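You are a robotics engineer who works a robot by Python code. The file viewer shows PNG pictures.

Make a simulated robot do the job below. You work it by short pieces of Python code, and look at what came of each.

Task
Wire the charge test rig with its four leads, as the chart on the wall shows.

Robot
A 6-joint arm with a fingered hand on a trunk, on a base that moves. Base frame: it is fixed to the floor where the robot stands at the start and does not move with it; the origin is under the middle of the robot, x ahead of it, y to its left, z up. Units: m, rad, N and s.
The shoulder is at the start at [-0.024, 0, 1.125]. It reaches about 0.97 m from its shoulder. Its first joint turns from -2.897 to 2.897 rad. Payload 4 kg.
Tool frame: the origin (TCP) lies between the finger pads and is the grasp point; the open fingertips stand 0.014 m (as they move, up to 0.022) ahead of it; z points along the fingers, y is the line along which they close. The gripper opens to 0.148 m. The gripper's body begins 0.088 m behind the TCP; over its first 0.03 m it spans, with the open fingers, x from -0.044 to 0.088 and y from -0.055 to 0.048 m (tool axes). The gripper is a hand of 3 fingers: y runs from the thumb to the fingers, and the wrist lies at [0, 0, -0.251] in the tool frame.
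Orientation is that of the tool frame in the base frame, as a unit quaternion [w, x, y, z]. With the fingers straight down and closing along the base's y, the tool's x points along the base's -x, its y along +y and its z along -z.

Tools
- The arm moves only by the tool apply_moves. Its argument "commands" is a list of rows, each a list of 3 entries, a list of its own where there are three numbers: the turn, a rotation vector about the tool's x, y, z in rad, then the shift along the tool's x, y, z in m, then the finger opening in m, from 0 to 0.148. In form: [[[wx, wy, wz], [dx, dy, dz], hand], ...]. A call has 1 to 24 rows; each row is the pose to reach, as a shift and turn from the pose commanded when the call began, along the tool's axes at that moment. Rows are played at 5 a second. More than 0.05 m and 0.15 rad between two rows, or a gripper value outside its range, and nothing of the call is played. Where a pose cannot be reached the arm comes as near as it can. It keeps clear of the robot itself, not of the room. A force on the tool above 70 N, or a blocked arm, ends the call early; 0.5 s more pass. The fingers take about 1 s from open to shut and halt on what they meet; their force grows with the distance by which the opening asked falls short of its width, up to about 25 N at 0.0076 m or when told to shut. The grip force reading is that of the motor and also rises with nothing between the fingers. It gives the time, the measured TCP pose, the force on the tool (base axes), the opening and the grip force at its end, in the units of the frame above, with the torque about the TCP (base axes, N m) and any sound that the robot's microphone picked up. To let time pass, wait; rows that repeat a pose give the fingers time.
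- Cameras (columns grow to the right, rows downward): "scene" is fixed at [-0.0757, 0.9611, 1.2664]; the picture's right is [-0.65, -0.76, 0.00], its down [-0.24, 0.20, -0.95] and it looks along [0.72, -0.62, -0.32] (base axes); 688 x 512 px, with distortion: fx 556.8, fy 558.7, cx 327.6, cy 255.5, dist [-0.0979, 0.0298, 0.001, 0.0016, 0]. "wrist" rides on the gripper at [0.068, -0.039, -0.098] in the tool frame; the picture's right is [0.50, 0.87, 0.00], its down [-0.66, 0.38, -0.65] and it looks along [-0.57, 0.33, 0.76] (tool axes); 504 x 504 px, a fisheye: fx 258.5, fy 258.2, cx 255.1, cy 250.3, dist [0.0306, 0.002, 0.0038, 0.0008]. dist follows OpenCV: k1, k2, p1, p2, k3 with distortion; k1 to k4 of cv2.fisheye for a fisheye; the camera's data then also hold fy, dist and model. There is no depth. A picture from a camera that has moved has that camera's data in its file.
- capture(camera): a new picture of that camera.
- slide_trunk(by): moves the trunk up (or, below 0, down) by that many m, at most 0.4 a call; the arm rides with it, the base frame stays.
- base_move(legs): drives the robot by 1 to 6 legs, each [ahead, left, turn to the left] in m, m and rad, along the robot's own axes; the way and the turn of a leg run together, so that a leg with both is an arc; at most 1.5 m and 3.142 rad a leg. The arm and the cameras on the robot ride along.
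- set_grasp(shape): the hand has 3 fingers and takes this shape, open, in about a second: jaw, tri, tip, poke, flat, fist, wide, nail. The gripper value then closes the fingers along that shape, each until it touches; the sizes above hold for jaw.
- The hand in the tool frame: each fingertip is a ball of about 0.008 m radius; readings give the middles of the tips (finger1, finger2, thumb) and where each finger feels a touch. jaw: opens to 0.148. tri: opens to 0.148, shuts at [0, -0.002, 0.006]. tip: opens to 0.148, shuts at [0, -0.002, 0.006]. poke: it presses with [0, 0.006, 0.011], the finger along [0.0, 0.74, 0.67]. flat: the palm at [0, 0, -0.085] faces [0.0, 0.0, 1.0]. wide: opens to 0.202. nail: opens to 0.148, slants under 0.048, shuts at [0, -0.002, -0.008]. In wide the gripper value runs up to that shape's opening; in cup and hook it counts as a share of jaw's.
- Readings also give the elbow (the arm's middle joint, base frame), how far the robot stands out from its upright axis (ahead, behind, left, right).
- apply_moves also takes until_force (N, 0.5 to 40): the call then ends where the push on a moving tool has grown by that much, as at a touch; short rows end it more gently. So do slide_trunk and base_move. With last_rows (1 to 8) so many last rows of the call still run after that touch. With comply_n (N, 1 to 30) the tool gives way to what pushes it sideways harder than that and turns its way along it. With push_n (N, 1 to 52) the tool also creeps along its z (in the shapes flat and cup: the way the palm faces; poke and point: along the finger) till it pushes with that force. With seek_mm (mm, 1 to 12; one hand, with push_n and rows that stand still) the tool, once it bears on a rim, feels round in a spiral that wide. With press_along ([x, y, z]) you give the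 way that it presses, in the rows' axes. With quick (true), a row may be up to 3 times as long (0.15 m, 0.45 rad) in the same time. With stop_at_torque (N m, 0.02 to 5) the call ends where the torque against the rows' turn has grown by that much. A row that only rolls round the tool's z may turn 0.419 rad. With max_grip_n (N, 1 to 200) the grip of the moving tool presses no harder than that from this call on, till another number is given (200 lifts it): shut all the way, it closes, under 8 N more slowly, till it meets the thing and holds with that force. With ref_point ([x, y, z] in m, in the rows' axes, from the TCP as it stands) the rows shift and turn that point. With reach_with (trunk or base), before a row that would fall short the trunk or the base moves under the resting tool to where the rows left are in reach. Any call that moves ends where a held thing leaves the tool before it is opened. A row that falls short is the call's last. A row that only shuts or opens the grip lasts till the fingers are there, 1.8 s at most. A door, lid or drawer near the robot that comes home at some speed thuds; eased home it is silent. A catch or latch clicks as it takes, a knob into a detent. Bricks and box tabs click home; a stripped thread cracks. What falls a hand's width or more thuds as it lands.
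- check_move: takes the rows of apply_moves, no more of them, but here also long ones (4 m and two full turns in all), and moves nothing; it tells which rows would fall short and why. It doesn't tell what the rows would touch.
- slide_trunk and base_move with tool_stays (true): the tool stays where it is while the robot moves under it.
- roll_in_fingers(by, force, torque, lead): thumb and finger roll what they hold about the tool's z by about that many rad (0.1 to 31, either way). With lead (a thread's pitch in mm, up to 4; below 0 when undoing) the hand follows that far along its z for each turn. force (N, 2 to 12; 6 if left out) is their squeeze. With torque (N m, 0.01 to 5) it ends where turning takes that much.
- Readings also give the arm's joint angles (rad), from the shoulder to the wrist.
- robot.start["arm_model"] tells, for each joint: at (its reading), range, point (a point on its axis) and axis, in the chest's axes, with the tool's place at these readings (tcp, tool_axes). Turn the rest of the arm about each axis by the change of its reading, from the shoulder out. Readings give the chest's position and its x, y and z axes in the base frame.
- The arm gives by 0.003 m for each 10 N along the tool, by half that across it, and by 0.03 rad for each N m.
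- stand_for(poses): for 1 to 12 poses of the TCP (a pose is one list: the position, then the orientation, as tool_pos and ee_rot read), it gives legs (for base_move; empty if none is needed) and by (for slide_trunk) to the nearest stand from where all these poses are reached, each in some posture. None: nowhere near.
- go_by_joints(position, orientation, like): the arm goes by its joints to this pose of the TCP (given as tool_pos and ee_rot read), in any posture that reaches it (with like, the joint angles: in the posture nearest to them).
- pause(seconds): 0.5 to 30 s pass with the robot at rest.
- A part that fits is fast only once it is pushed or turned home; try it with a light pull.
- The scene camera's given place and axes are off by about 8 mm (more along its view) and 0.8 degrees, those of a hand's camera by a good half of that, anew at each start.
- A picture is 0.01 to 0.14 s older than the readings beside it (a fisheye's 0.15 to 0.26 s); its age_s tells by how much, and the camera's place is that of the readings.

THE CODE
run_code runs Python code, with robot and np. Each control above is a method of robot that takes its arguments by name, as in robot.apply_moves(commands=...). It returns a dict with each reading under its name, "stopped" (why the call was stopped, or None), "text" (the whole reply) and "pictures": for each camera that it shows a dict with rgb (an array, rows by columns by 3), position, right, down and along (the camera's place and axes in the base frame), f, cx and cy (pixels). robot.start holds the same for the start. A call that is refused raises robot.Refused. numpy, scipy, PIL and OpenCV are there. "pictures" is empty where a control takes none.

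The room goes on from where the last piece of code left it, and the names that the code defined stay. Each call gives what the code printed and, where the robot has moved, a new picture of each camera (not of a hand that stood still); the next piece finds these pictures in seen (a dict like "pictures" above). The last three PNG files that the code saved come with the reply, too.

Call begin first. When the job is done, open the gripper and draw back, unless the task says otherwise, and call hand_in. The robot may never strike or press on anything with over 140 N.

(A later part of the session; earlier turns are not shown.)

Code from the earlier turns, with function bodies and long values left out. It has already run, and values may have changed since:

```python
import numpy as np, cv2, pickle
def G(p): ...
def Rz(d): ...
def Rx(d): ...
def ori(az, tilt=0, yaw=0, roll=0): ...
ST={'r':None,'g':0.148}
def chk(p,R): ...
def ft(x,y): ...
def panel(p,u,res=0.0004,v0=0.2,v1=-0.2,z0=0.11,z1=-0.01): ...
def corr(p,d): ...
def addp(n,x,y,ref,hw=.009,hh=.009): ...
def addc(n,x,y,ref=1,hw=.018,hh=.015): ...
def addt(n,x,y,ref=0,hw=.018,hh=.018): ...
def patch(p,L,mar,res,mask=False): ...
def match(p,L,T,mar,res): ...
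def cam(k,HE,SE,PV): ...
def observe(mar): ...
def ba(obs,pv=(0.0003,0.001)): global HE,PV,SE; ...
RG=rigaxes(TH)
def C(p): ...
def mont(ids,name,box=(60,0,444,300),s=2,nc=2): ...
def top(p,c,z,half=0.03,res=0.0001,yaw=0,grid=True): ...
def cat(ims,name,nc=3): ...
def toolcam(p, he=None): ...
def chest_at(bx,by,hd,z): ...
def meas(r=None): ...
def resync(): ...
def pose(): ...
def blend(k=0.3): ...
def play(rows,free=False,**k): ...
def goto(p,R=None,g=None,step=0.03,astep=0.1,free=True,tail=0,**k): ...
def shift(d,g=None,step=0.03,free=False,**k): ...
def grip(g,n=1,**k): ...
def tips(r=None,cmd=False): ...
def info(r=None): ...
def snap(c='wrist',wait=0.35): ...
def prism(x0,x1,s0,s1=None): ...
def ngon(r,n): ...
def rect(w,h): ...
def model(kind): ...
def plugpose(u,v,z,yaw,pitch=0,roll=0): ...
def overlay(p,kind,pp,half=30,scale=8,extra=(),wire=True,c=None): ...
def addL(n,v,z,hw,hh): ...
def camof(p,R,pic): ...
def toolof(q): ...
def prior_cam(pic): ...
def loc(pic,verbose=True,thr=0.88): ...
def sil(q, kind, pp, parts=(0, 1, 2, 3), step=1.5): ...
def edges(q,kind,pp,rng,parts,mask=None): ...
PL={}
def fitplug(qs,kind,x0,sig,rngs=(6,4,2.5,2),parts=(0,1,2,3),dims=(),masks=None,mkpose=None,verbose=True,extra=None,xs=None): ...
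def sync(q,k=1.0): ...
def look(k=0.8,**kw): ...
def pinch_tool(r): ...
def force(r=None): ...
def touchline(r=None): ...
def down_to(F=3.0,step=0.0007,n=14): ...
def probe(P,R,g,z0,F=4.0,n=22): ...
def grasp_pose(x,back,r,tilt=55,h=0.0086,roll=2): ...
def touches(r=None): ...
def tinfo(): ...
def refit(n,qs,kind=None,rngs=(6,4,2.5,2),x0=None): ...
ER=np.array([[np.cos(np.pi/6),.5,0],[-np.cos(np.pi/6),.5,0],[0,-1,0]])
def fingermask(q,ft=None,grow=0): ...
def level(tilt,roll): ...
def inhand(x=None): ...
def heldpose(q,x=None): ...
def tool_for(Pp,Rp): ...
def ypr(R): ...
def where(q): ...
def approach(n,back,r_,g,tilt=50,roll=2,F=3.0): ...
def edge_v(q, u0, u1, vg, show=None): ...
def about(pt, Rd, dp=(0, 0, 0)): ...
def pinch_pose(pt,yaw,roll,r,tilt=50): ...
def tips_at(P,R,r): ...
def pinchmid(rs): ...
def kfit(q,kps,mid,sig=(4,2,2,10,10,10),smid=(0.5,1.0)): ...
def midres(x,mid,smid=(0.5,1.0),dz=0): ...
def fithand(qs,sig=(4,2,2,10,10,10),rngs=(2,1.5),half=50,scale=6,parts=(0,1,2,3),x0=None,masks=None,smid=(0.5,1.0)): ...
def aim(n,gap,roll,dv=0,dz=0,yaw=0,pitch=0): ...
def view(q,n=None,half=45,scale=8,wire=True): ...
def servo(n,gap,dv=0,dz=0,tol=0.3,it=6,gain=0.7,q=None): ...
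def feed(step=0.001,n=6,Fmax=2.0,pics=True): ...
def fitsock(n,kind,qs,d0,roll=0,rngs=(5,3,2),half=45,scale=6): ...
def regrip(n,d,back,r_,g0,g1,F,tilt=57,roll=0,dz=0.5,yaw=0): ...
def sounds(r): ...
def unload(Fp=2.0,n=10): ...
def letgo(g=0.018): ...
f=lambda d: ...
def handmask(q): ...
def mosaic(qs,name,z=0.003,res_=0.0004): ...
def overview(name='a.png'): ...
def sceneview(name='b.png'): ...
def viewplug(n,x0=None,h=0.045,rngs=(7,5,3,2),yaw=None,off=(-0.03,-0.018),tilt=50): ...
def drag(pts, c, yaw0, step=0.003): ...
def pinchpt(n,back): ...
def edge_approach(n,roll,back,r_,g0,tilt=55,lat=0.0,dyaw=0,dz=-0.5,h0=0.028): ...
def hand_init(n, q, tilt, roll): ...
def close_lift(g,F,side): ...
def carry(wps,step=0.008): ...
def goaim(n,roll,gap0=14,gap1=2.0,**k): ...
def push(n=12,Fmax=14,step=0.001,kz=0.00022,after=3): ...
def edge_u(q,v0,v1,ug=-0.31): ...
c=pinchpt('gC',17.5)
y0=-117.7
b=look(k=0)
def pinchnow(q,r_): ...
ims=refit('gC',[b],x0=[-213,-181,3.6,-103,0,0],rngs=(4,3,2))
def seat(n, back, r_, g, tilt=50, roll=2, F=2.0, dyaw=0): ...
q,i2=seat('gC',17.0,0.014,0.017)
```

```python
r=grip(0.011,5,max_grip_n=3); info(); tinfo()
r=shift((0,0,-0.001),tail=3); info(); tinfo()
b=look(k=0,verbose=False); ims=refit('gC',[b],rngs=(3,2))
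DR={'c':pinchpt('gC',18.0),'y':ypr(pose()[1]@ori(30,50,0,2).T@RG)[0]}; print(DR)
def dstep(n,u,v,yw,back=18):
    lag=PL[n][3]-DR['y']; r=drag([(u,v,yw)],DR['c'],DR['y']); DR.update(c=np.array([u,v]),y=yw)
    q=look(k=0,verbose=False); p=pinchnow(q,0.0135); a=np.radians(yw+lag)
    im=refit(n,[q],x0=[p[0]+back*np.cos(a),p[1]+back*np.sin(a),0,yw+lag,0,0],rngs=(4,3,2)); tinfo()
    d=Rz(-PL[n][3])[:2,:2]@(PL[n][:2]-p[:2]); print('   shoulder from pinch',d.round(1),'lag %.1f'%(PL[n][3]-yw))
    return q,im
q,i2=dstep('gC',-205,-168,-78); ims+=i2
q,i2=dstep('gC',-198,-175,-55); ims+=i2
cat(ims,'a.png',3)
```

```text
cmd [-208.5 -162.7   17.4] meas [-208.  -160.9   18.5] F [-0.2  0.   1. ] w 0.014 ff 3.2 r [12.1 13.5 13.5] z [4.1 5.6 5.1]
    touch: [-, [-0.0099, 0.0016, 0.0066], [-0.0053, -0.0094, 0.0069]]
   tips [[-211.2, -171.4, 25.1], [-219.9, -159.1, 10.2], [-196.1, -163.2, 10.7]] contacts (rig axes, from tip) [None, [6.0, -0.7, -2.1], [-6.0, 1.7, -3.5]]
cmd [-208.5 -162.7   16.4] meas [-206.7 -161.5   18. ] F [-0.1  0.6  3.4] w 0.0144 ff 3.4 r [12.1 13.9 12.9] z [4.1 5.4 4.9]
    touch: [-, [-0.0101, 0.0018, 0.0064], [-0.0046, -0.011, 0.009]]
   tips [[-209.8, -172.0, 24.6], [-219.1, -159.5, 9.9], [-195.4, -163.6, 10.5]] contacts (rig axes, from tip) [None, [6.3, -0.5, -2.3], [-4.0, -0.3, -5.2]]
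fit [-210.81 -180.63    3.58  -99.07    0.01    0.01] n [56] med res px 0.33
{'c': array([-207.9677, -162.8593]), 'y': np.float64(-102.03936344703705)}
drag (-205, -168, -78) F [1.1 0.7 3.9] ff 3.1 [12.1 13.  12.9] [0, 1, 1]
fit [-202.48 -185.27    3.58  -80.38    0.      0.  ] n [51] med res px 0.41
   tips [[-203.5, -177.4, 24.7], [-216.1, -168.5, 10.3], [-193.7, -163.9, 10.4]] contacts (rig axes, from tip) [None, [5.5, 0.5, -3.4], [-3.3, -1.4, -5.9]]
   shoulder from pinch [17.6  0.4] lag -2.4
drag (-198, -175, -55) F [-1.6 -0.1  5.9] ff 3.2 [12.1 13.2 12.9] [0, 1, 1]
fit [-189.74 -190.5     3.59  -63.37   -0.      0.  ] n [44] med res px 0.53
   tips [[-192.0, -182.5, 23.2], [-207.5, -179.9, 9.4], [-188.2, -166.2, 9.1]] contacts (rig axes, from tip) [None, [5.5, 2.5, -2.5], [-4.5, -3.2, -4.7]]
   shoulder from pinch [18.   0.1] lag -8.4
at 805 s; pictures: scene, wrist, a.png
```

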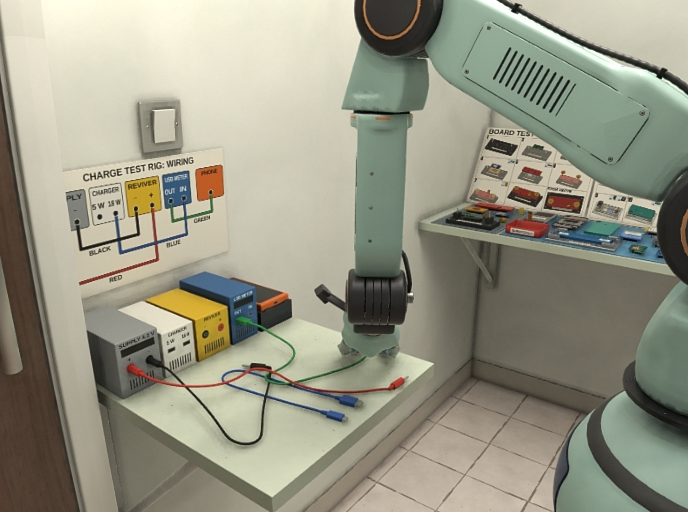

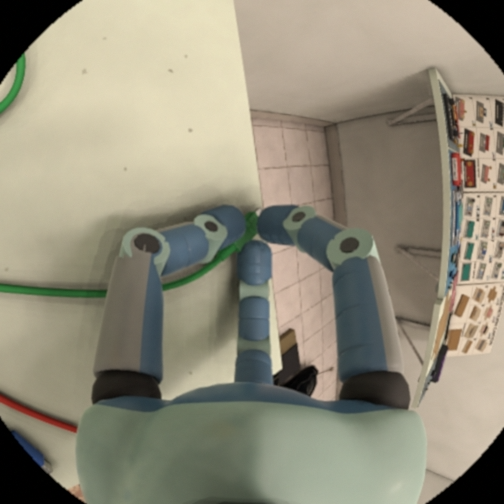

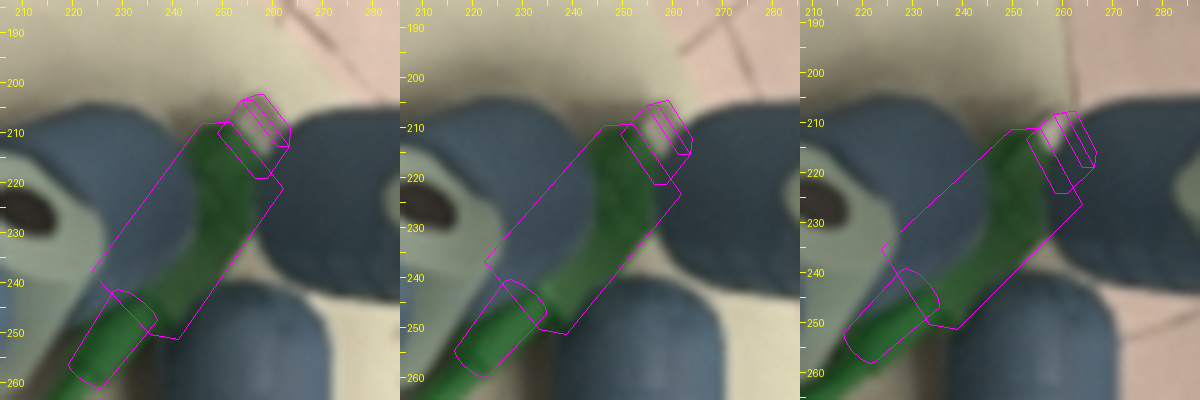

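```python
r=shift((0,0,0.0006),tail=2); ims=[]
for w in [(-183,-180,-38),(-165,-184,-22),(-145,-187,-8)]:
    q,i2=dstep('gC',*w); ims+=i2
    if abs(PL['gC'][3]-w[2])>22: break
cat(ims,'a.png',3); s_=sceneview()
```

```text
drag (-183, -180, -38) F [-0.3  0.3  2.6] ff 3.3 [12.1 13.  13.6] [0, 1, 1]
fit [-171.26 -190.52    3.58  -44.51   -0.01    0.  ] n [50] med res px 0.39
   tips [[-176.2, -185.5, 24.4], [-191.5, -187.0, 10.2], [-177.3, -168.3, 9.6]] contacts (rig axes, from tip) [None, [4.3, 4.8, -3.2], [-4.0, -3.4, -2.1]]
   shoulder from pinch [16.4  0.4] lag -6.5
drag (-165, -184, -22) F [-0.7 -0.3  3.1] ff 3.0 [12.1 13.  13.6] [0, 1, 1]
fit [-149.81 -191.76    3.58  -29.32   -0.01    0.  ] n [48] med res px 0.33
   tips [[-154.3, -188.0, 24.6], [-168.7, -193.7, 10.5], [-160.3, -171.8, 9.8]] contacts (rig axes, from tip) [None, [2.5, 5.3, -3.6], [-3.2, -4.8, -1.9]]
   shoulder from pinch [16.4  0.1] lag -7.3
drag (-145, -187, -8) F [-1.6 -0.2  4.3] ff 3.1 [12.1 13.  13.6] [0, 1, 1]
fit [-130.9  -189.55    3.57  -14.75   -0.      0.  ] n [51] med res px 0.29
   tips [[-135.8, -188.7, 24.4], [-148.4, -197.6, 10.4], [-145.5, -174.3, 9.7]] contacts (rig axes, from tip) [None, [1.1, 6.7, -3.7], [-1.1, -5.5, -3.4]]
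   shoulder from pinch [15.7  0.5] lag -6.8
at 811 s; pictures: scene, wrist, a.png, b.png
```

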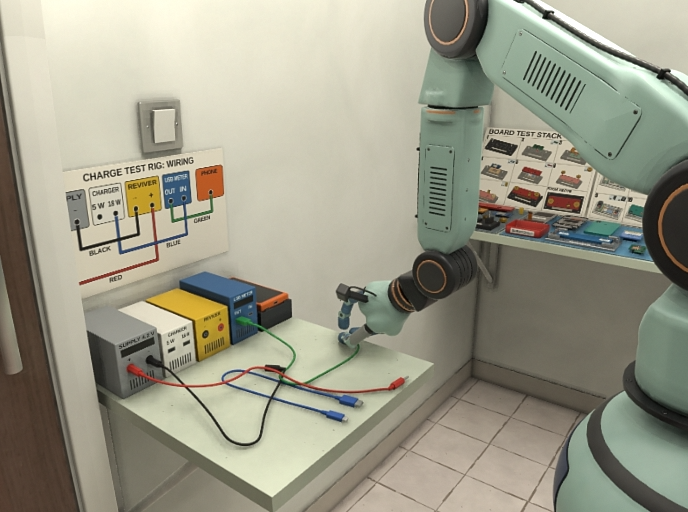

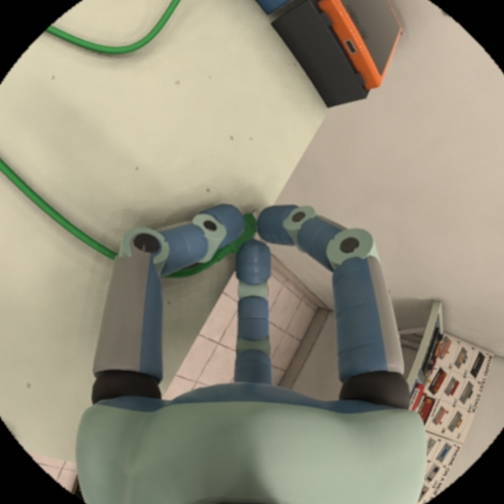

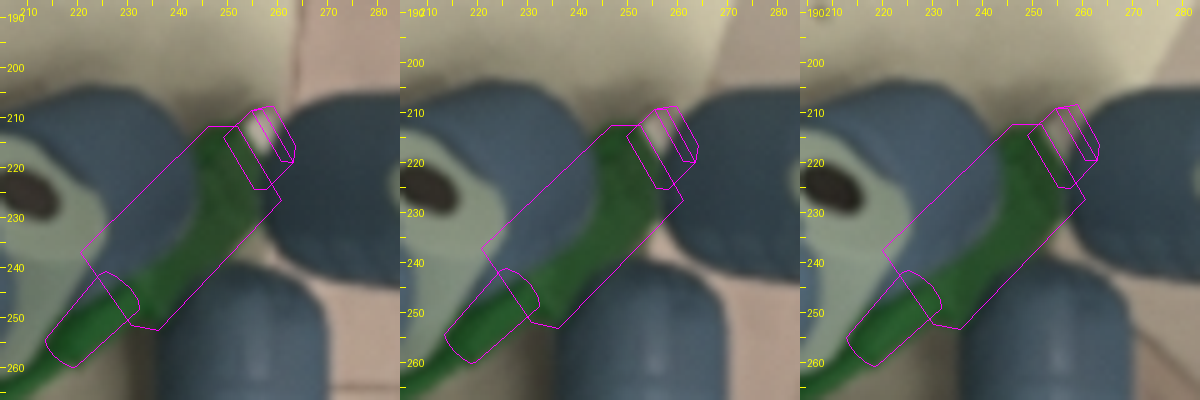

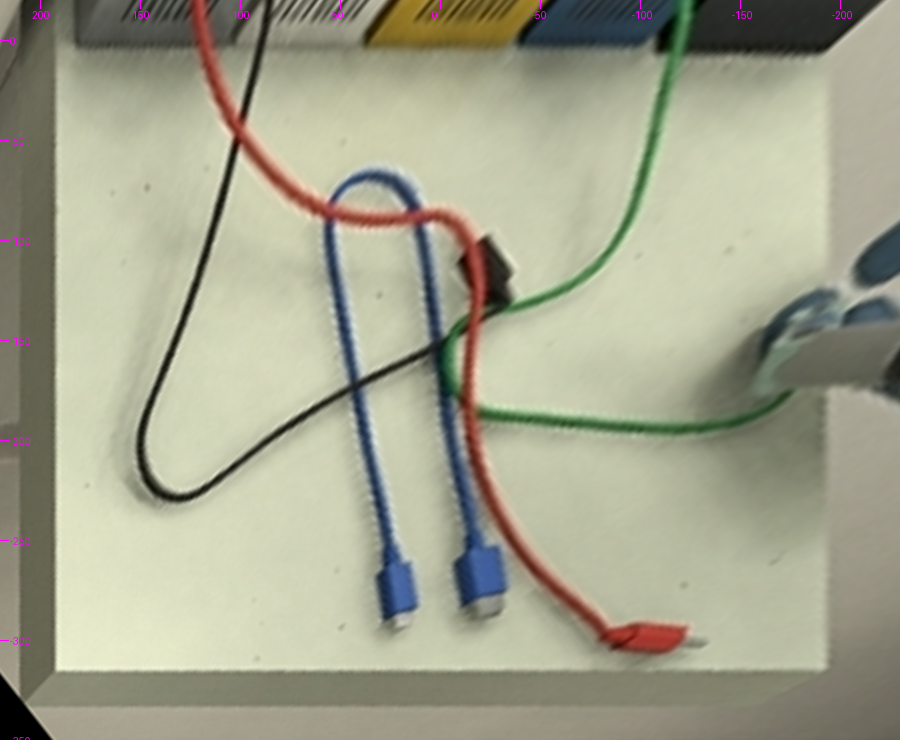

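```python
ims=[]
r=shift((0,0,0.0005),tail=2)
for w in [(-136,-192,2),(-128,-196,5)]:
    q,i2=dstep('gC',*w,back=16); ims+=i2
print(edge_v(q,-0.085,-0.045,-0.2), 'axis v at pinch', pinchpt('gC',16))
cat(ims,'a.png',2)
```

```text
drag (-136, -192, 2) F [-1.2 -0.3  3.6] ff 2.8 [12.1 12.5 13.6] [0, 1, 1]
fit [-117.96 -193.04    3.57   -2.97   -0.      0.  ] n [48] med res px 0.19
   tips [[-124.3, -193.1, 25.8], [-135.8, -202.9, 10.8], [-136.4, -180.7, 11.0]] contacts (rig axes, from tip) [None, [1.7, 4.2, -2.5], [-0.9, -5.1, -2.3]]
   shoulder from pinch [15.8  0.8] lag -5.0
drag (-128, -196, 5) F [-0.4  0.9  3. ] ff 2.8 [12.1 12.5 13.6] [0, 1, 1]
fit [-110.3  -196.05    3.57   -0.18   -0.     -0.  ] n [51] med res px 0.23
   tips [[-115.5, -196.0, 25.5], [-126.5, -206.4, 10.5], [-128.2, -184.2, 10.7]] contacts (rig axes, from tip) [None, [0.7, 4.9, -1.5], [-0.1, -4.8, -4.0]]
   shoulder from pinch [15.8  0.8] lag -5.2
[-198.7 -198.9 -199.1 -199.2] axis v at pinch [-126.3015 -196.0034]
at 814 s; pictures: scene, wrist, a.png
```

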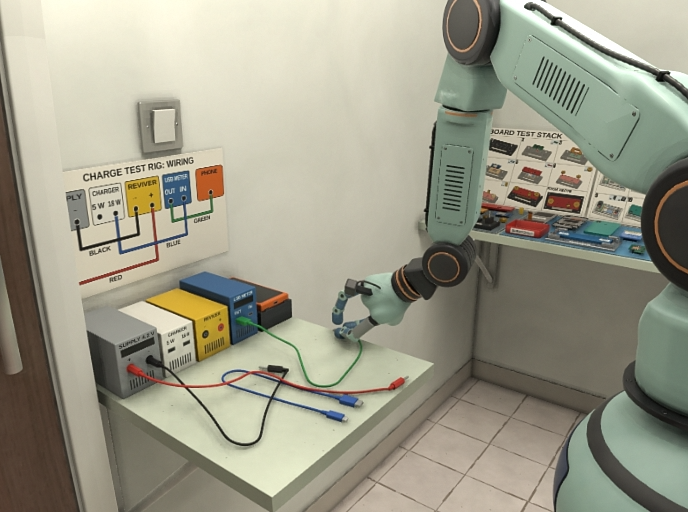

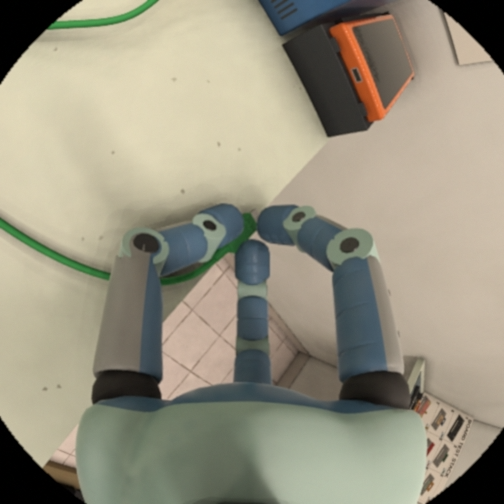

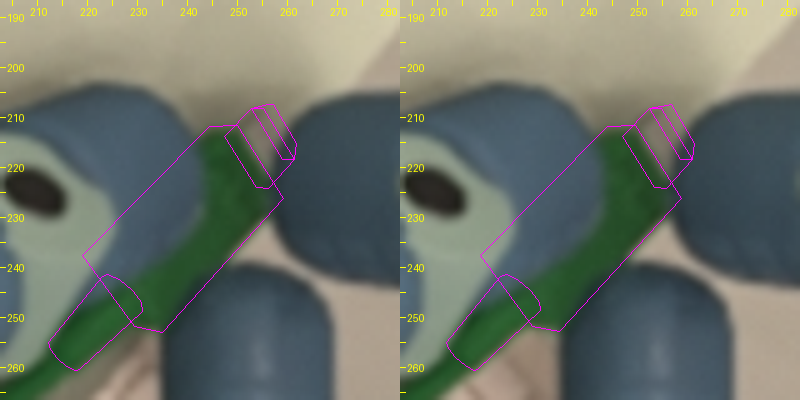

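```python
def rollstep(dr,yaw,sep=24.0,Ft=2.0):
    ft=tips(); c=(ft[1]+ft[2])/2; p,R=pose(); f=np.array(ST['r']['fingertips']); c=G(p+R@(f[1]+f[2])/2)
    rl=np.arcsin(np.clip((RG.T@R@(f[2]-f[1]))[2]/np.linalg.norm(f[2]-f[1]),-1,1))
    dz=-sep/2000*(np.sin(abs(rl+np.radians(dr)))-np.sin(abs(rl)))+np.clip((force()[2]-Ft)*0.00025,-0.0004,0.0008)
    P,Rn=about(c,Rz(yaw)@Rx(dr)@Rz(-yaw),(0,0,dz))
    r=goto(P,Rn,step=0.002,astep=0.025,tail=3,free=False)
    print('roll %.1f'%(np.degrees(rl)+dr),'F',force().round(1),'ff',r['finger_force'],((np.array(r['fingertips'])*ER).sum(1)*1000).round(1)); tinfo()
    return look(k=0,verbose=False)
ims=[]
for i in range(3):
    q=rollstep(4,0); ims.append(overlay(q,'C',plugpose(*PL['gC']),half=40,scale=5))
    if abs(force()[2])>6: break
cat(ims,'a.png',3)
```

```text
roll 4.5 F [-0.5  0.6  3.8] ff 2.9 [12.1 12.5 13.6]
   tips [[-116.3, -197.5, 24.5], [-126.0, -207.6, 9.5], [-128.8, -184.7, 10.5]] contacts (rig axes, from tip) [None, [-0.9, 5.8, -2.5], [0.1, -3.5, -3.9]]
roll 6.6 F [-1.2 -1.4  4.1] ff 3.1 [12.1 12.5 13.6]
   tips [[-115.9, -198.2, 24.0], [-125.6, -207.3, 8.3], [-128.5, -184.5, 10.9]] contacts (rig axes, from tip) [None, [0.8, 6.7, -2.5], [-0.3, -5.2, -4.1]]
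roll 10.5 F [ 0.5 -0.2  3.6] ff 2.8 [12.1 12.5 13.6]
   tips [[-116.4, -199.3, 23.6], [-126.0, -207.2, 7.3], [-128.9, -184.6, 11.5]] contacts (rig axes, from tip) [None, [0.7, 6.8, -1.6], [0.4, -3.9, -4.3]]
at 818 s; pictures: scene, wrist, a.png
```

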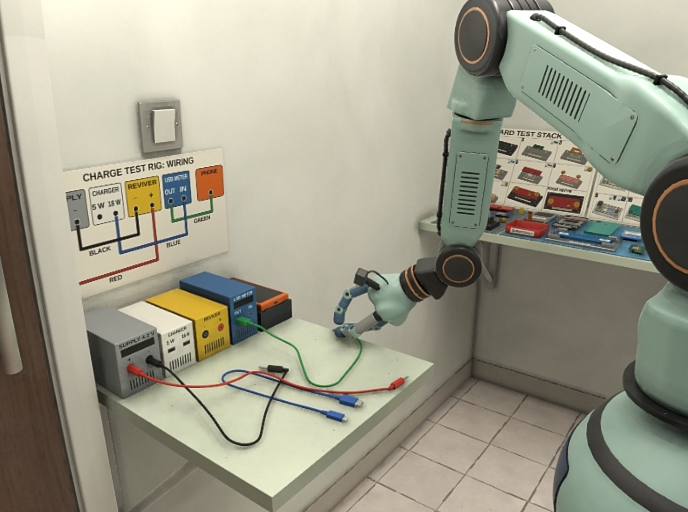

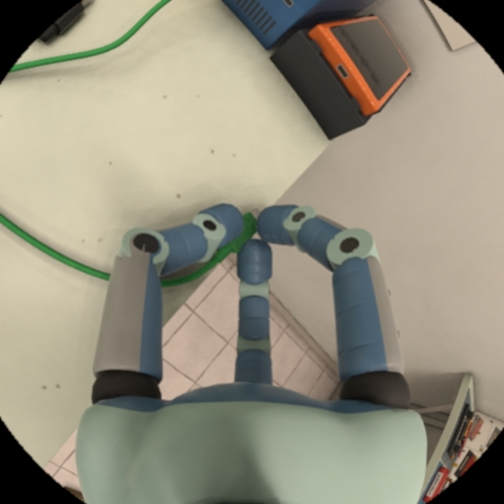

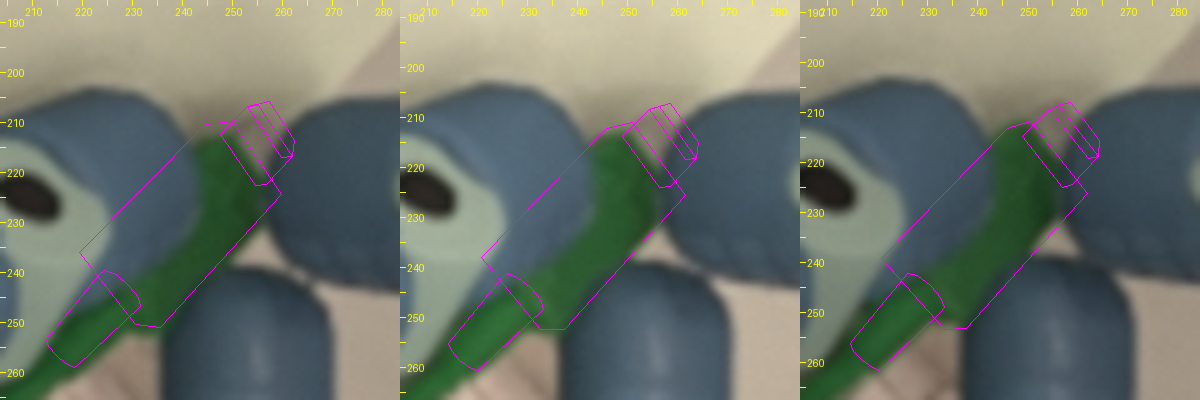

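```python
ims=[]
r=grip(0.011,3,max_grip_n=1.5); info(); tinfo()
for i in range(3):
    r=shift((0,0,-0.0006),tail=3); info(); tinfo(); q=look(k=0,verbose=False); ims.append(overlay(q,'C',plugpose(*PL['gC']),half=40,scale=5))
    if force()[2]>7: break
cat(ims,'a.png',3)
```

```text
cmd [-128.  -198.2   15.9] meas [-127.3 -197.8   17.1] F [ 0.7 -0.3  3.4] w 0.0145 ff 1.6 r [11.8 12.6 13.6] z [4.3 4.9 5.1]
    touch: [-, [-0.0084, 0.0012, 0.0058], [-0.0047, -0.01, 0.0068]]
   tips [[-116.5, -197.7, 23.5], [-126.0, -207.0, 7.3], [-128.9, -184.4, 11.5]] contacts (rig axes, from tip) [None, [-0.7, 6.3, -0.1], [0.4, -4.5, -3.9]]
cmd [-128.  -198.2   15.3] meas [-126.5 -197.9   15.7] F [-0.5 -0.1  3.1] w 0.0149 ff 1.2 r [14.1 13.8 13.6] z [4.8 4.6 5.1]
    touch: [-, [-0.0082, 0.0021, 0.0056], [-0.0051, -0.0099, 0.0056]]
   tips [[-113.8, -198.6, 23.5], [-126.0, -207.9, 5.2], [-128.1, -184.6, 10.1]] contacts (rig axes, from tip) [None, [0.4, 6.3, 1.1], [-0.7, -5.0, -3.5]]
cmd [-128.  -198.2   14.7] meas [-126.5 -197.9   15.6] F [ 0.2 -0.3  3.1] w 0.0149 ff 1.6 r [14.1 13.8 13.6] z [4.8 4.6 5.1]
    touch: [-, [-0.0078, 0.0018, 0.0051], [-0.0043, -0.0102, 0.0058]]
   tips [[-113.8, -198.6, 23.4], [-126.0, -207.9, 5.1], [-128.1, -184.6, 10.0]] contacts (rig axes, from tip) [None, [0.1, 6.6, 1.7], [-0.2, -4.4, -3.0]]
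cmd [-128.  -198.2   14.1] meas [-128.1 -197.4   16. ] F [0.4 0.7 5.2] w 0.015 ff 1.5 r [14.1 13.8 13.6] z [4.8 4.6 5.1]
    touch: [-, [-0.0079, 0.0019, 0.0053], [-0.0037, -0.0103, 0.0056]]
   tips [[-115.4, -198.0, 23.8], [-127.6, -207.3, 5.5], [-129.7, -184.1, 10.4]] contacts (rig axes, from tip) [None, [0.2, 6.5, 1.5], [-0.1, -4.2, -2.5]]
at 822 s; pictures: scene, wrist, a.png
```

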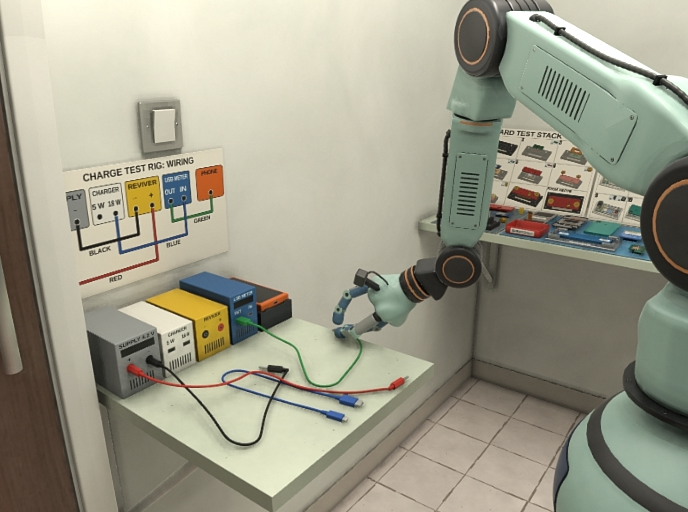

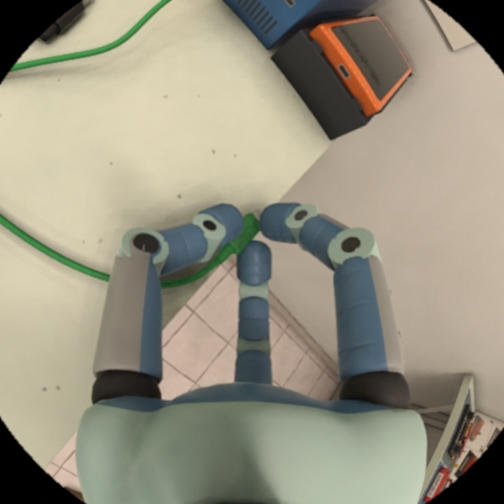

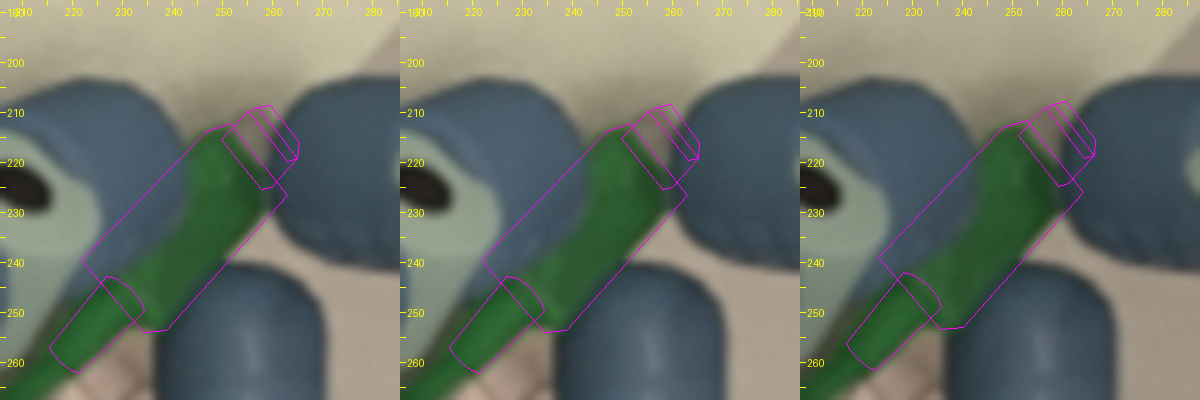

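```python
ims=[]
for i in range(3):
    q=rollstep(4,0,Ft=3.0); ims.append(overlay(q,'C',plugpose(*PL['gC']),half=40,scale=5))
    if abs(force()[2])>7: break
cat(ims,'a.png',3)
```

```text
roll 16.1 F [0.6 1.1 3.7] ff 1.4 [14.1 13.7 13.6]
   tips [[-114.1, -200.3, 23.3], [-126.4, -208.4, 4.4], [-128.5, -185.5, 11.0]] contacts (rig axes, from tip) [None, [0.3, 7.4, 0.8], [0.7, -3.4, -3.4]]
roll 20.1 F [1.6 1.  4.8] ff 1.6 [14.1 13.7 15.7]
   tips [[-115.8, -201.7, 22.4], [-128.0, -208.3, 2.9], [-130.4, -183.8, 11.7]] contacts (rig axes, from tip) [None, [0.8, 6.7, 1.1], [0.2, -6.1, -4.3]]
roll 23.3 F [0.7 0.4 7. ] ff 1.6 [14.1 13.  15.2]
   tips [[-114.3, -201.9, 20.4], [-126.5, -207.4, 1.8], [-128.3, -183.6, 9.7]] contacts (rig axes, from tip) [None, [0.7, 6.3, 0.2], [0.7, -5.4, -2.1]]
at 825 s; pictures: scene, wrist, a.png
```

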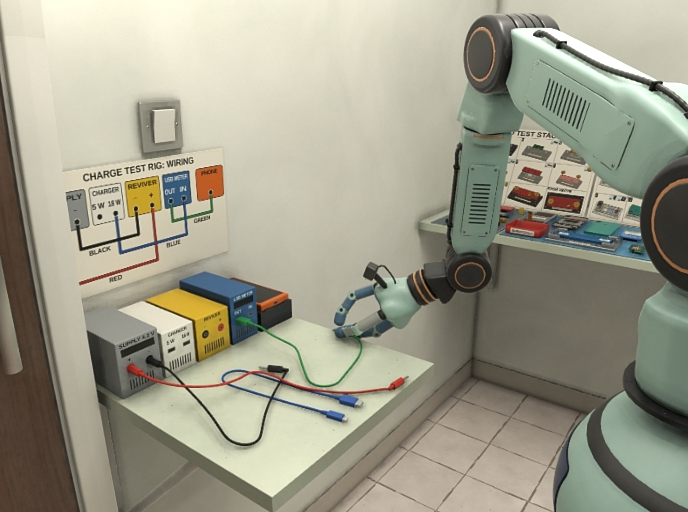

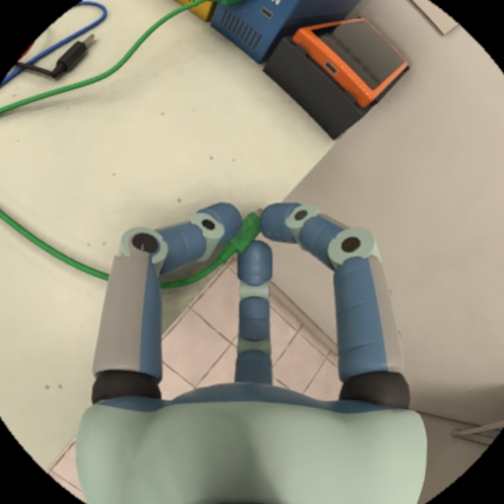

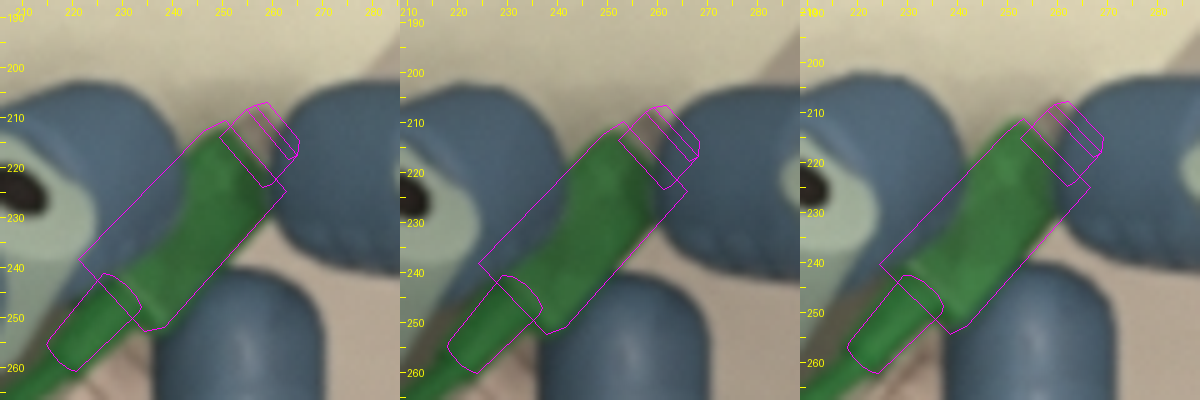

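```python
r=shift((0,-0.001,0.0005),tail=3); info(); tinfo(); q=look(k=0,verbose=False); ims=refit('gC',[q],rngs=(3,2))
r=shift((0,-0.0003,0.0003),tail=3); info(); tinfo(); q=look(k=0,verbose=False); ims+=refit('gC',[q],rngs=(3,2)); print(edge_v(q,-0.085,-0.045,-0.2))
cat(ims,'a.png',2)
```

```text
cmd [-128.  -200.9   12.8] meas [-127.1 -199.8   13.3] F [1.  0.3 4.9] w 0.0154 ff 1.3 r [14.1 12.8 15.2] z [4.8 4.2 6.3]
    touch: [-, [-0.0091, 0.0021, 0.0074], [-0.0035, -0.0102, 0.006]]
   tips [[-114.4, -202.1, 20.8], [-126.0, -207.5, 2.3], [-128.4, -183.8, 10.1]] contacts (rig axes, from tip) [None, [0.8, 6.5, -0.7], [0.1, -5.4, -2.7]]
fit [-110.79 -195.47    3.61    1.07   -0.01    0.  ] n [61] med res px 0.32
cmd [-128.  -201.2   13.1] meas [-127.7 -200.3   15.1] F [0.5 1.2 5.2] w 0.0154 ff 1.2 r [14.1 13.7 15.2] z [4.8 5.7 6.3]
    touch: [-, [-0.0089, 0.0009, 0.0067], [-0.0043, -0.0105, 0.0066]]
   tips [[-115.0, -202.6, 22.6], [-126.3, -207.4, 2.2], [-129.1, -184.2, 11.9]] contacts (rig axes, from tip) [None, [-0.5, 6.8, 1.8], [-0.0, -5.0, -3.7]]
fit [-111.17 -195.31    3.61    1.01   -0.01    0.  ] n [61] med res px 0.26
[-199.1 -199.1 -199.1 -199. ]
at 827 s; pictures: scene, wrist, a.png
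```

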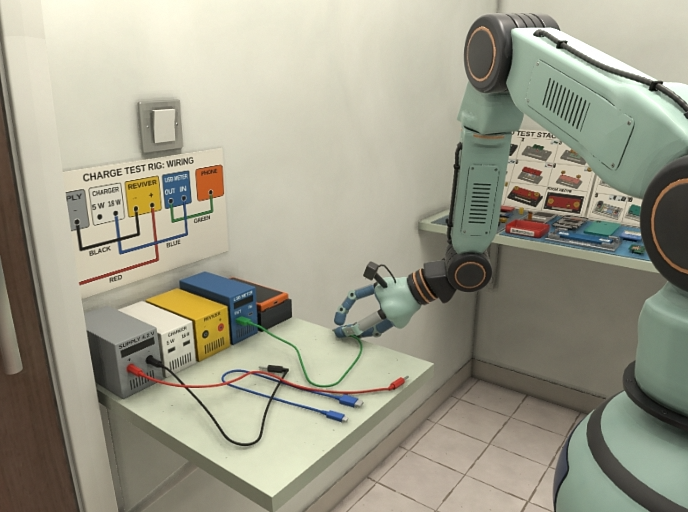

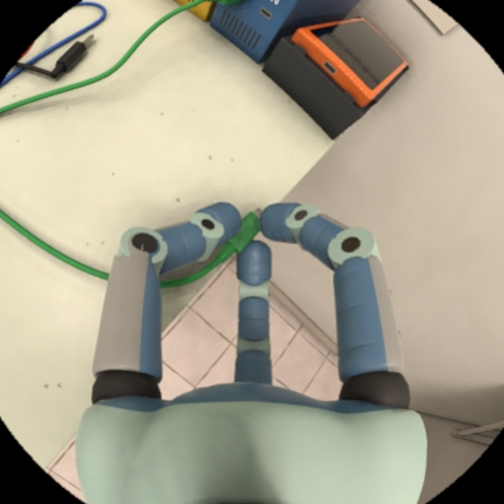

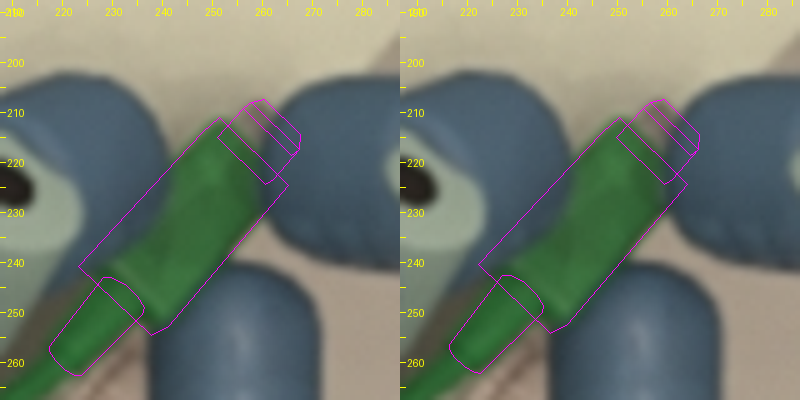

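```python
hand_init('gC',q,50,0)
r=shift((0,0,0.0006),tail=2); info()
r=grip(0.007,5,max_grip_n=5); info(); tinfo(); qa=look(k=0,verbose=False)
r=shift((0,-0.0003,0.005),step=0.0015,tail=2); info(); tinfo(); qb=look(k=0,verbose=False)
ims=fithand([qa],rngs=(3,2,1.5)); ims+=fithand([qb],rngs=(3,2,1.5)); where(qb)
cat(ims,'a.png',2)
```

```text
prior [ 16.2  -0.8 -11.7  -4.2  -0.3 -26.1]
cmd [-128.  -201.2   13.7] meas [-127.9 -201.8   13. ] F [0.3 0.4 3. ] w 0.0151 ff 1.0 r [14.1 13.7 15.2] z [4.8 5.7 6.3]
    touch: [-, [-0.009, 0.001, 0.0064], [-0.0046, -0.0113, 0.0057]]
cmd [-128.  -201.2   13.7] meas [-128.  -201.7   13. ] F [0.3 0.8 3. ] w 0.0142 ff 5.0 r [ 8.  12.4 14.1] z [2.6 5.3 5.8]
    touch: [-, [-0.0095, 0.0021, 0.0068], [-0.0047, -0.0111, 0.0057]]
   tips [[-120.8, -203.5, 17.1], [-126.6, -208.1, 1.2], [-129.0, -186.7, 10.3]] contacts (rig axes, from tip) [None, [-0.2, 4.9, 0.0], [-1.4, -3.8, -4.1]]
cmd [-128.  -201.5   18.7] meas [-127.4 -199.5   18.2] F [-0.  -0.2  0.3] w 0.0112 ff 3.3 r [10.2 10.6 10.7] z [4.2 4.7 5.4]
    touch: [-, [-0.0083, 0.0006, 0.0107], [-0.0061, -0.0098, 0.0089]]
   tips [[-117.7, -201.0, 23.1], [-125.7, -205.3, 8.4], [-127.6, -187.8, 15.5]] contacts (rig axes, from tip) [None, [2.4, 7.3, -3.0], [-0.1, -0.8, -7.0]]
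fit [ 15.6   -0.37 -10.69  -5.85  -2.6  -25.56] n [48] med res px 0.15
   off the pinch middle (left, up) [ 0.55 -1.62]
fit [ 15.06  -0.5  -10.61  -5.46  -2.83 -28.52] n [37] med res px 0.38
   off the pinch middle (left, up) [ 1.08 -2.99]
   plug shoulder [-112.07 -195.86    8.95] nose [-104.68 -195.74    8.58] yaw/pitch/roll [ 0.9 -2.9 -2.4]
at 831 s; pictures: scene, wrist, a.png
```

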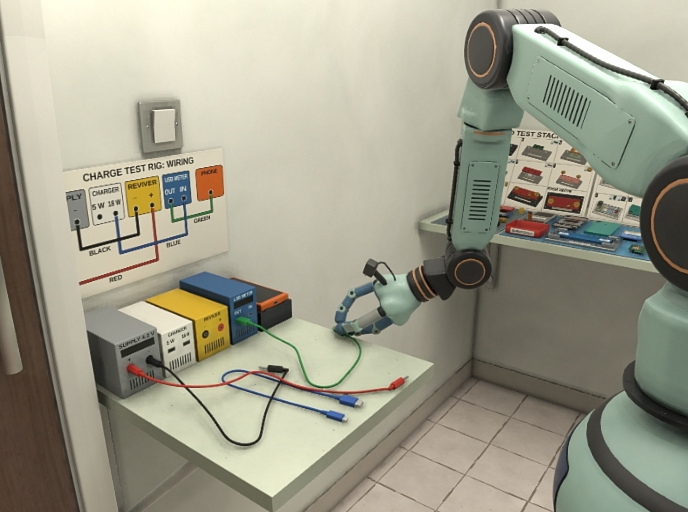

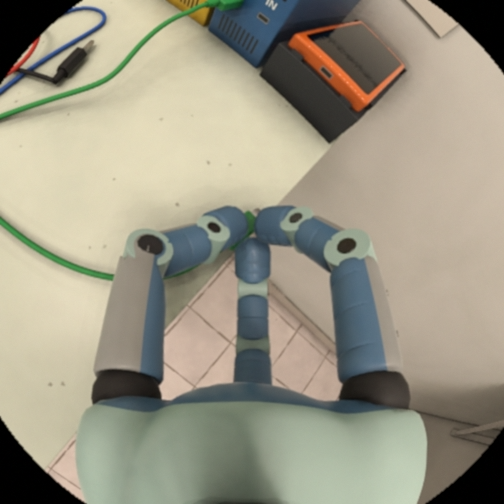

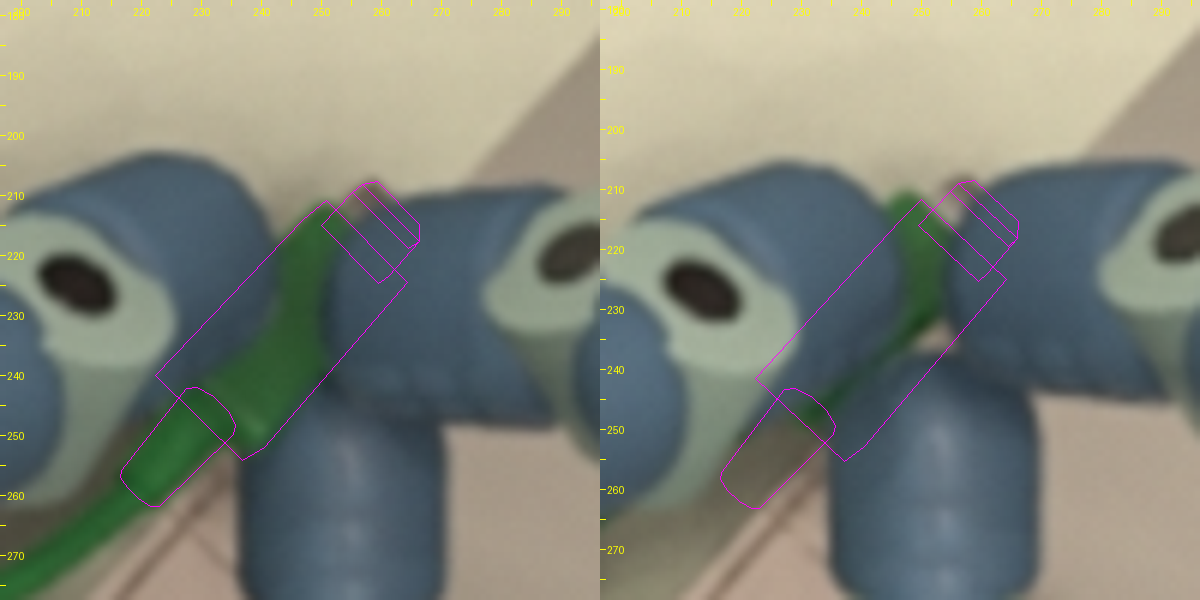

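```python
r=grip(0.007,2,max_grip_n=1.5)
r=shift((0,0.001,-0.0008),tail=2); info(); tinfo()
r=shift((0,0.007,0),step=0.002,tail=2); info(); tinfo()
r=shift((0,0,0.003),step=0.0015,tail=1); r=grip(0.018,3); info()
p,R=pose(); r=goto(p+RG@[-0.01,0,0.02],R,step=0.005,tail=1)
a,ims=viewplug('gC',[-112,-188,3.6,-8,0,0],yaw=-8,off=(-0.028,-0.022)); print(edge_v(a,-0.085,-0.045,-0.2))
cat([ims[0],cv2.resize(top(a,(-0.12,-0.19),0.006,half=0.04,res=0.0002),(ims[0].shape[1],ims[0].shape[0]))],'a.png',2)
```

```text
cmd [-128.  -200.5   17.9] meas [-126.9 -199.    16.4] F [ 0.2 -0.4  0.2] w 0.0109 ff 1.6 r [12.4 11.2 11.7] z [5.4 4.9 5. ]
    touch: [-, [-0.0114, 0.0024, 0.0129], [-0.0059, -0.0099, 0.0075]]
   tips [[-114.9, -200.7, 22.2], [-125.7, -204.7, 5.6], [-127.9, -186.6, 13.7]] contacts (rig axes, from tip) [None, [3.7, 5.7, -5.9], [-0.3, -1.9, -6.1]]
cmd [-128.  -193.5   17.9] meas [-126.4 -192.4   17.5] F [ 0.4 -1.   2.1] w 0.0113 ff 1.4 r [12.4 10.2 12.2] z [5.4 4.1 5.3]
    touch: [-, [-0.0125, 0.0051, 0.0111], [-0.0059, -0.0089, 0.0066]]
   tips [[-114.3, -194.1, 23.3], [-124.5, -198.8, 8.7], [-127.6, -179.6, 14.3]] contacts (rig axes, from tip) [None, [2.1, 3.0, -7.9], [-0.4, -3.6, -5.1]]
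cmd [-128.  -193.5   20.9] meas [-128.  -193.4   21.1] F [0.4 0.7 1.9] w 0.0173 ff 0.1 r [16.6 14.4 17.1] z [6.  5.2 6. ]
    touch: [-, [-0.019, 0.0064, 0.01], -]
loc 345 1 marks, res 0.00 shift [0. 0. 0.] [0. 0. 0.] tcp [-153.8 -205.4   45.4] cmd [-154.7 -204.2   45. ]
fit [-114.73 -190.93    3.61  -18.79   -0.      0.01] n [58] med res px 0.75
[-199.7 -199.6 -199.7 -199.5]
at 839 s; pictures: scene, wrist, a.png
```

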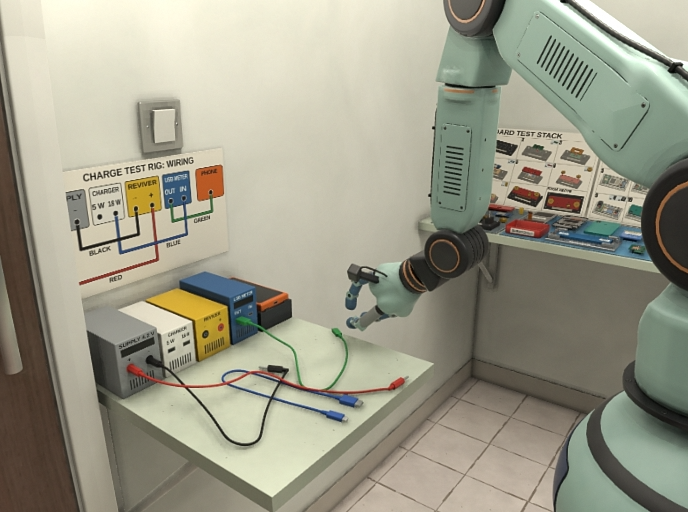

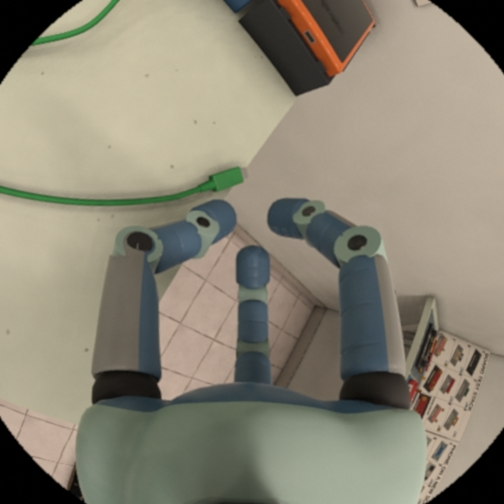

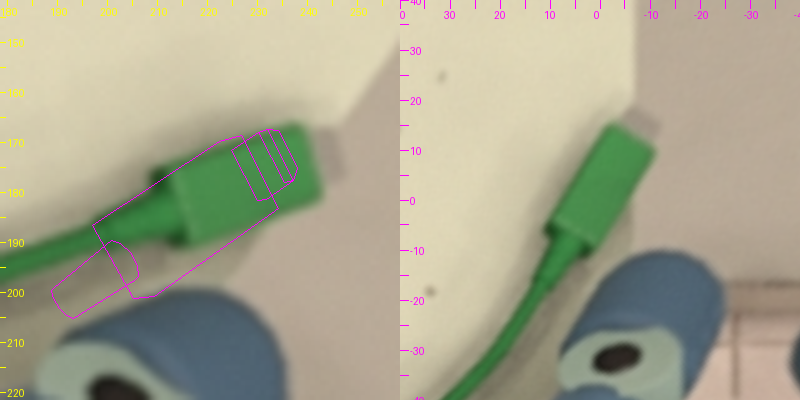

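```python
ims=refit('gC',[a],x0=[-107.5,-197,3.6,-33,0,0],rngs=(4,3,2))
p,R=pose(); c=pinchpt('gC',17.5); P,Rn=pinch_pose((c[0],c[1],8.6),PL['gC'][3],2,0.014); r=goto(P+[0,0,0.02],Rn,g=0.017,step=0.01,tail=1)
q,i2=seat('gC',17.5,0.014,0.017); ims+=i2
r=grip(0.011,5,max_grip_n=3); info(); tinfo()
r=shift((0,0,-0.0008),tail=3); info(); tinfo()
b=look(k=0,verbose=False); ims+=refit('gC',[b],rngs=(3,2))
DR={'c':pinchnow(b,0.0135)[:2],'y':ypr(pose()[1]@ori(30,50,0,2).T@RG)[0]}; print(DR,pinchpt('gC',17.5))
cat(ims,'a.png',3)
```

```text
fit [-107.36 -196.43    3.62  -31.28   -0.02    0.03] n [77] med res px 0.22
fit [-107.4  -195.59    3.58  -31.3    -0.01   -0.  ] n [60] med res px 0.24
fit [-107.85 -195.71    3.58  -31.2    -0.      0.  ] n [67] med res px 0.21
   err [ 0.3 -0.5]
cmd [-122.7 -186.9   18.5] meas [-123.  -185.9   19.4] F [0.7 0.3 2.9] w 0.0174 ff 0.0 r [16.9 16.5 15.9] z [6.3 6.1 6.4]
    touch: [-, [-0.02, 0.0056, 0.0119], [-0.0054, -0.0171, 0.0157]]
   tips [[-109.8, -194.3, 28.4], [-130.4, -198.4, 9.7], [-115.7, -173.8, 9.7]] contacts (rig axes, from tip) [None, [-0.2, 0.5, -9.5], [2.4, -3.1, -10.1]]
fit [-106.96 -196.      3.59  -31.49   -0.01    0.  ] n [65] med res px 0.27
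   err [0.7 0.2]
cmd [-122.7 -186.9   18.5] meas [-123.9 -187.8   18.9] F [ 0.1 -0.   1. ] w 0.0151 ff 3.1 r [10.  12.5 13.6] z [3.5 4.8 4.9]
    touch: [-, [-0.0103, 0.0014, 0.0074], [-0.0053, -0.0099, 0.0071]]
   tips [[-116.4, -192.9, 24.3], [-129.6, -197.0, 11.0], [-118.3, -177.3, 10.8]] contacts (rig axes, from tip) [None, [2.9, 3.8, -3.3], [-2.9, -4.8, -3.6]]
cmd [-122.7 -186.9   17.7] meas [-123.  -188.8   17.1] F [-0.  -0.2  0.3] w 0.0151 ff 3.0 r [10.  12.5 13.6] z [3.5 4.8 4.9]
    touch: [-, [-0.0107, 0.0012, 0.0071], [-0.0054, -0.0104, 0.0074]]
   tips [[-115.5, -193.9, 22.5], [-128.7, -198.0, 9.2], [-117.4, -178.3, 9.0]] contacts (rig axes, from tip) [None, [2.4, 4.1, -3.5], [-2.7, -4.5, -4.0]]
fit [-106.76 -197.21    3.58  -29.35    0.01    0.01] n [46] med res px 0.32
{'c': array([-122.8022, -189.094 ]), 'y': np.float64(-31.379540585191975)} [-122.0147 -188.63  ]
at 849 s; pictures: scene, wrist, a.png
```

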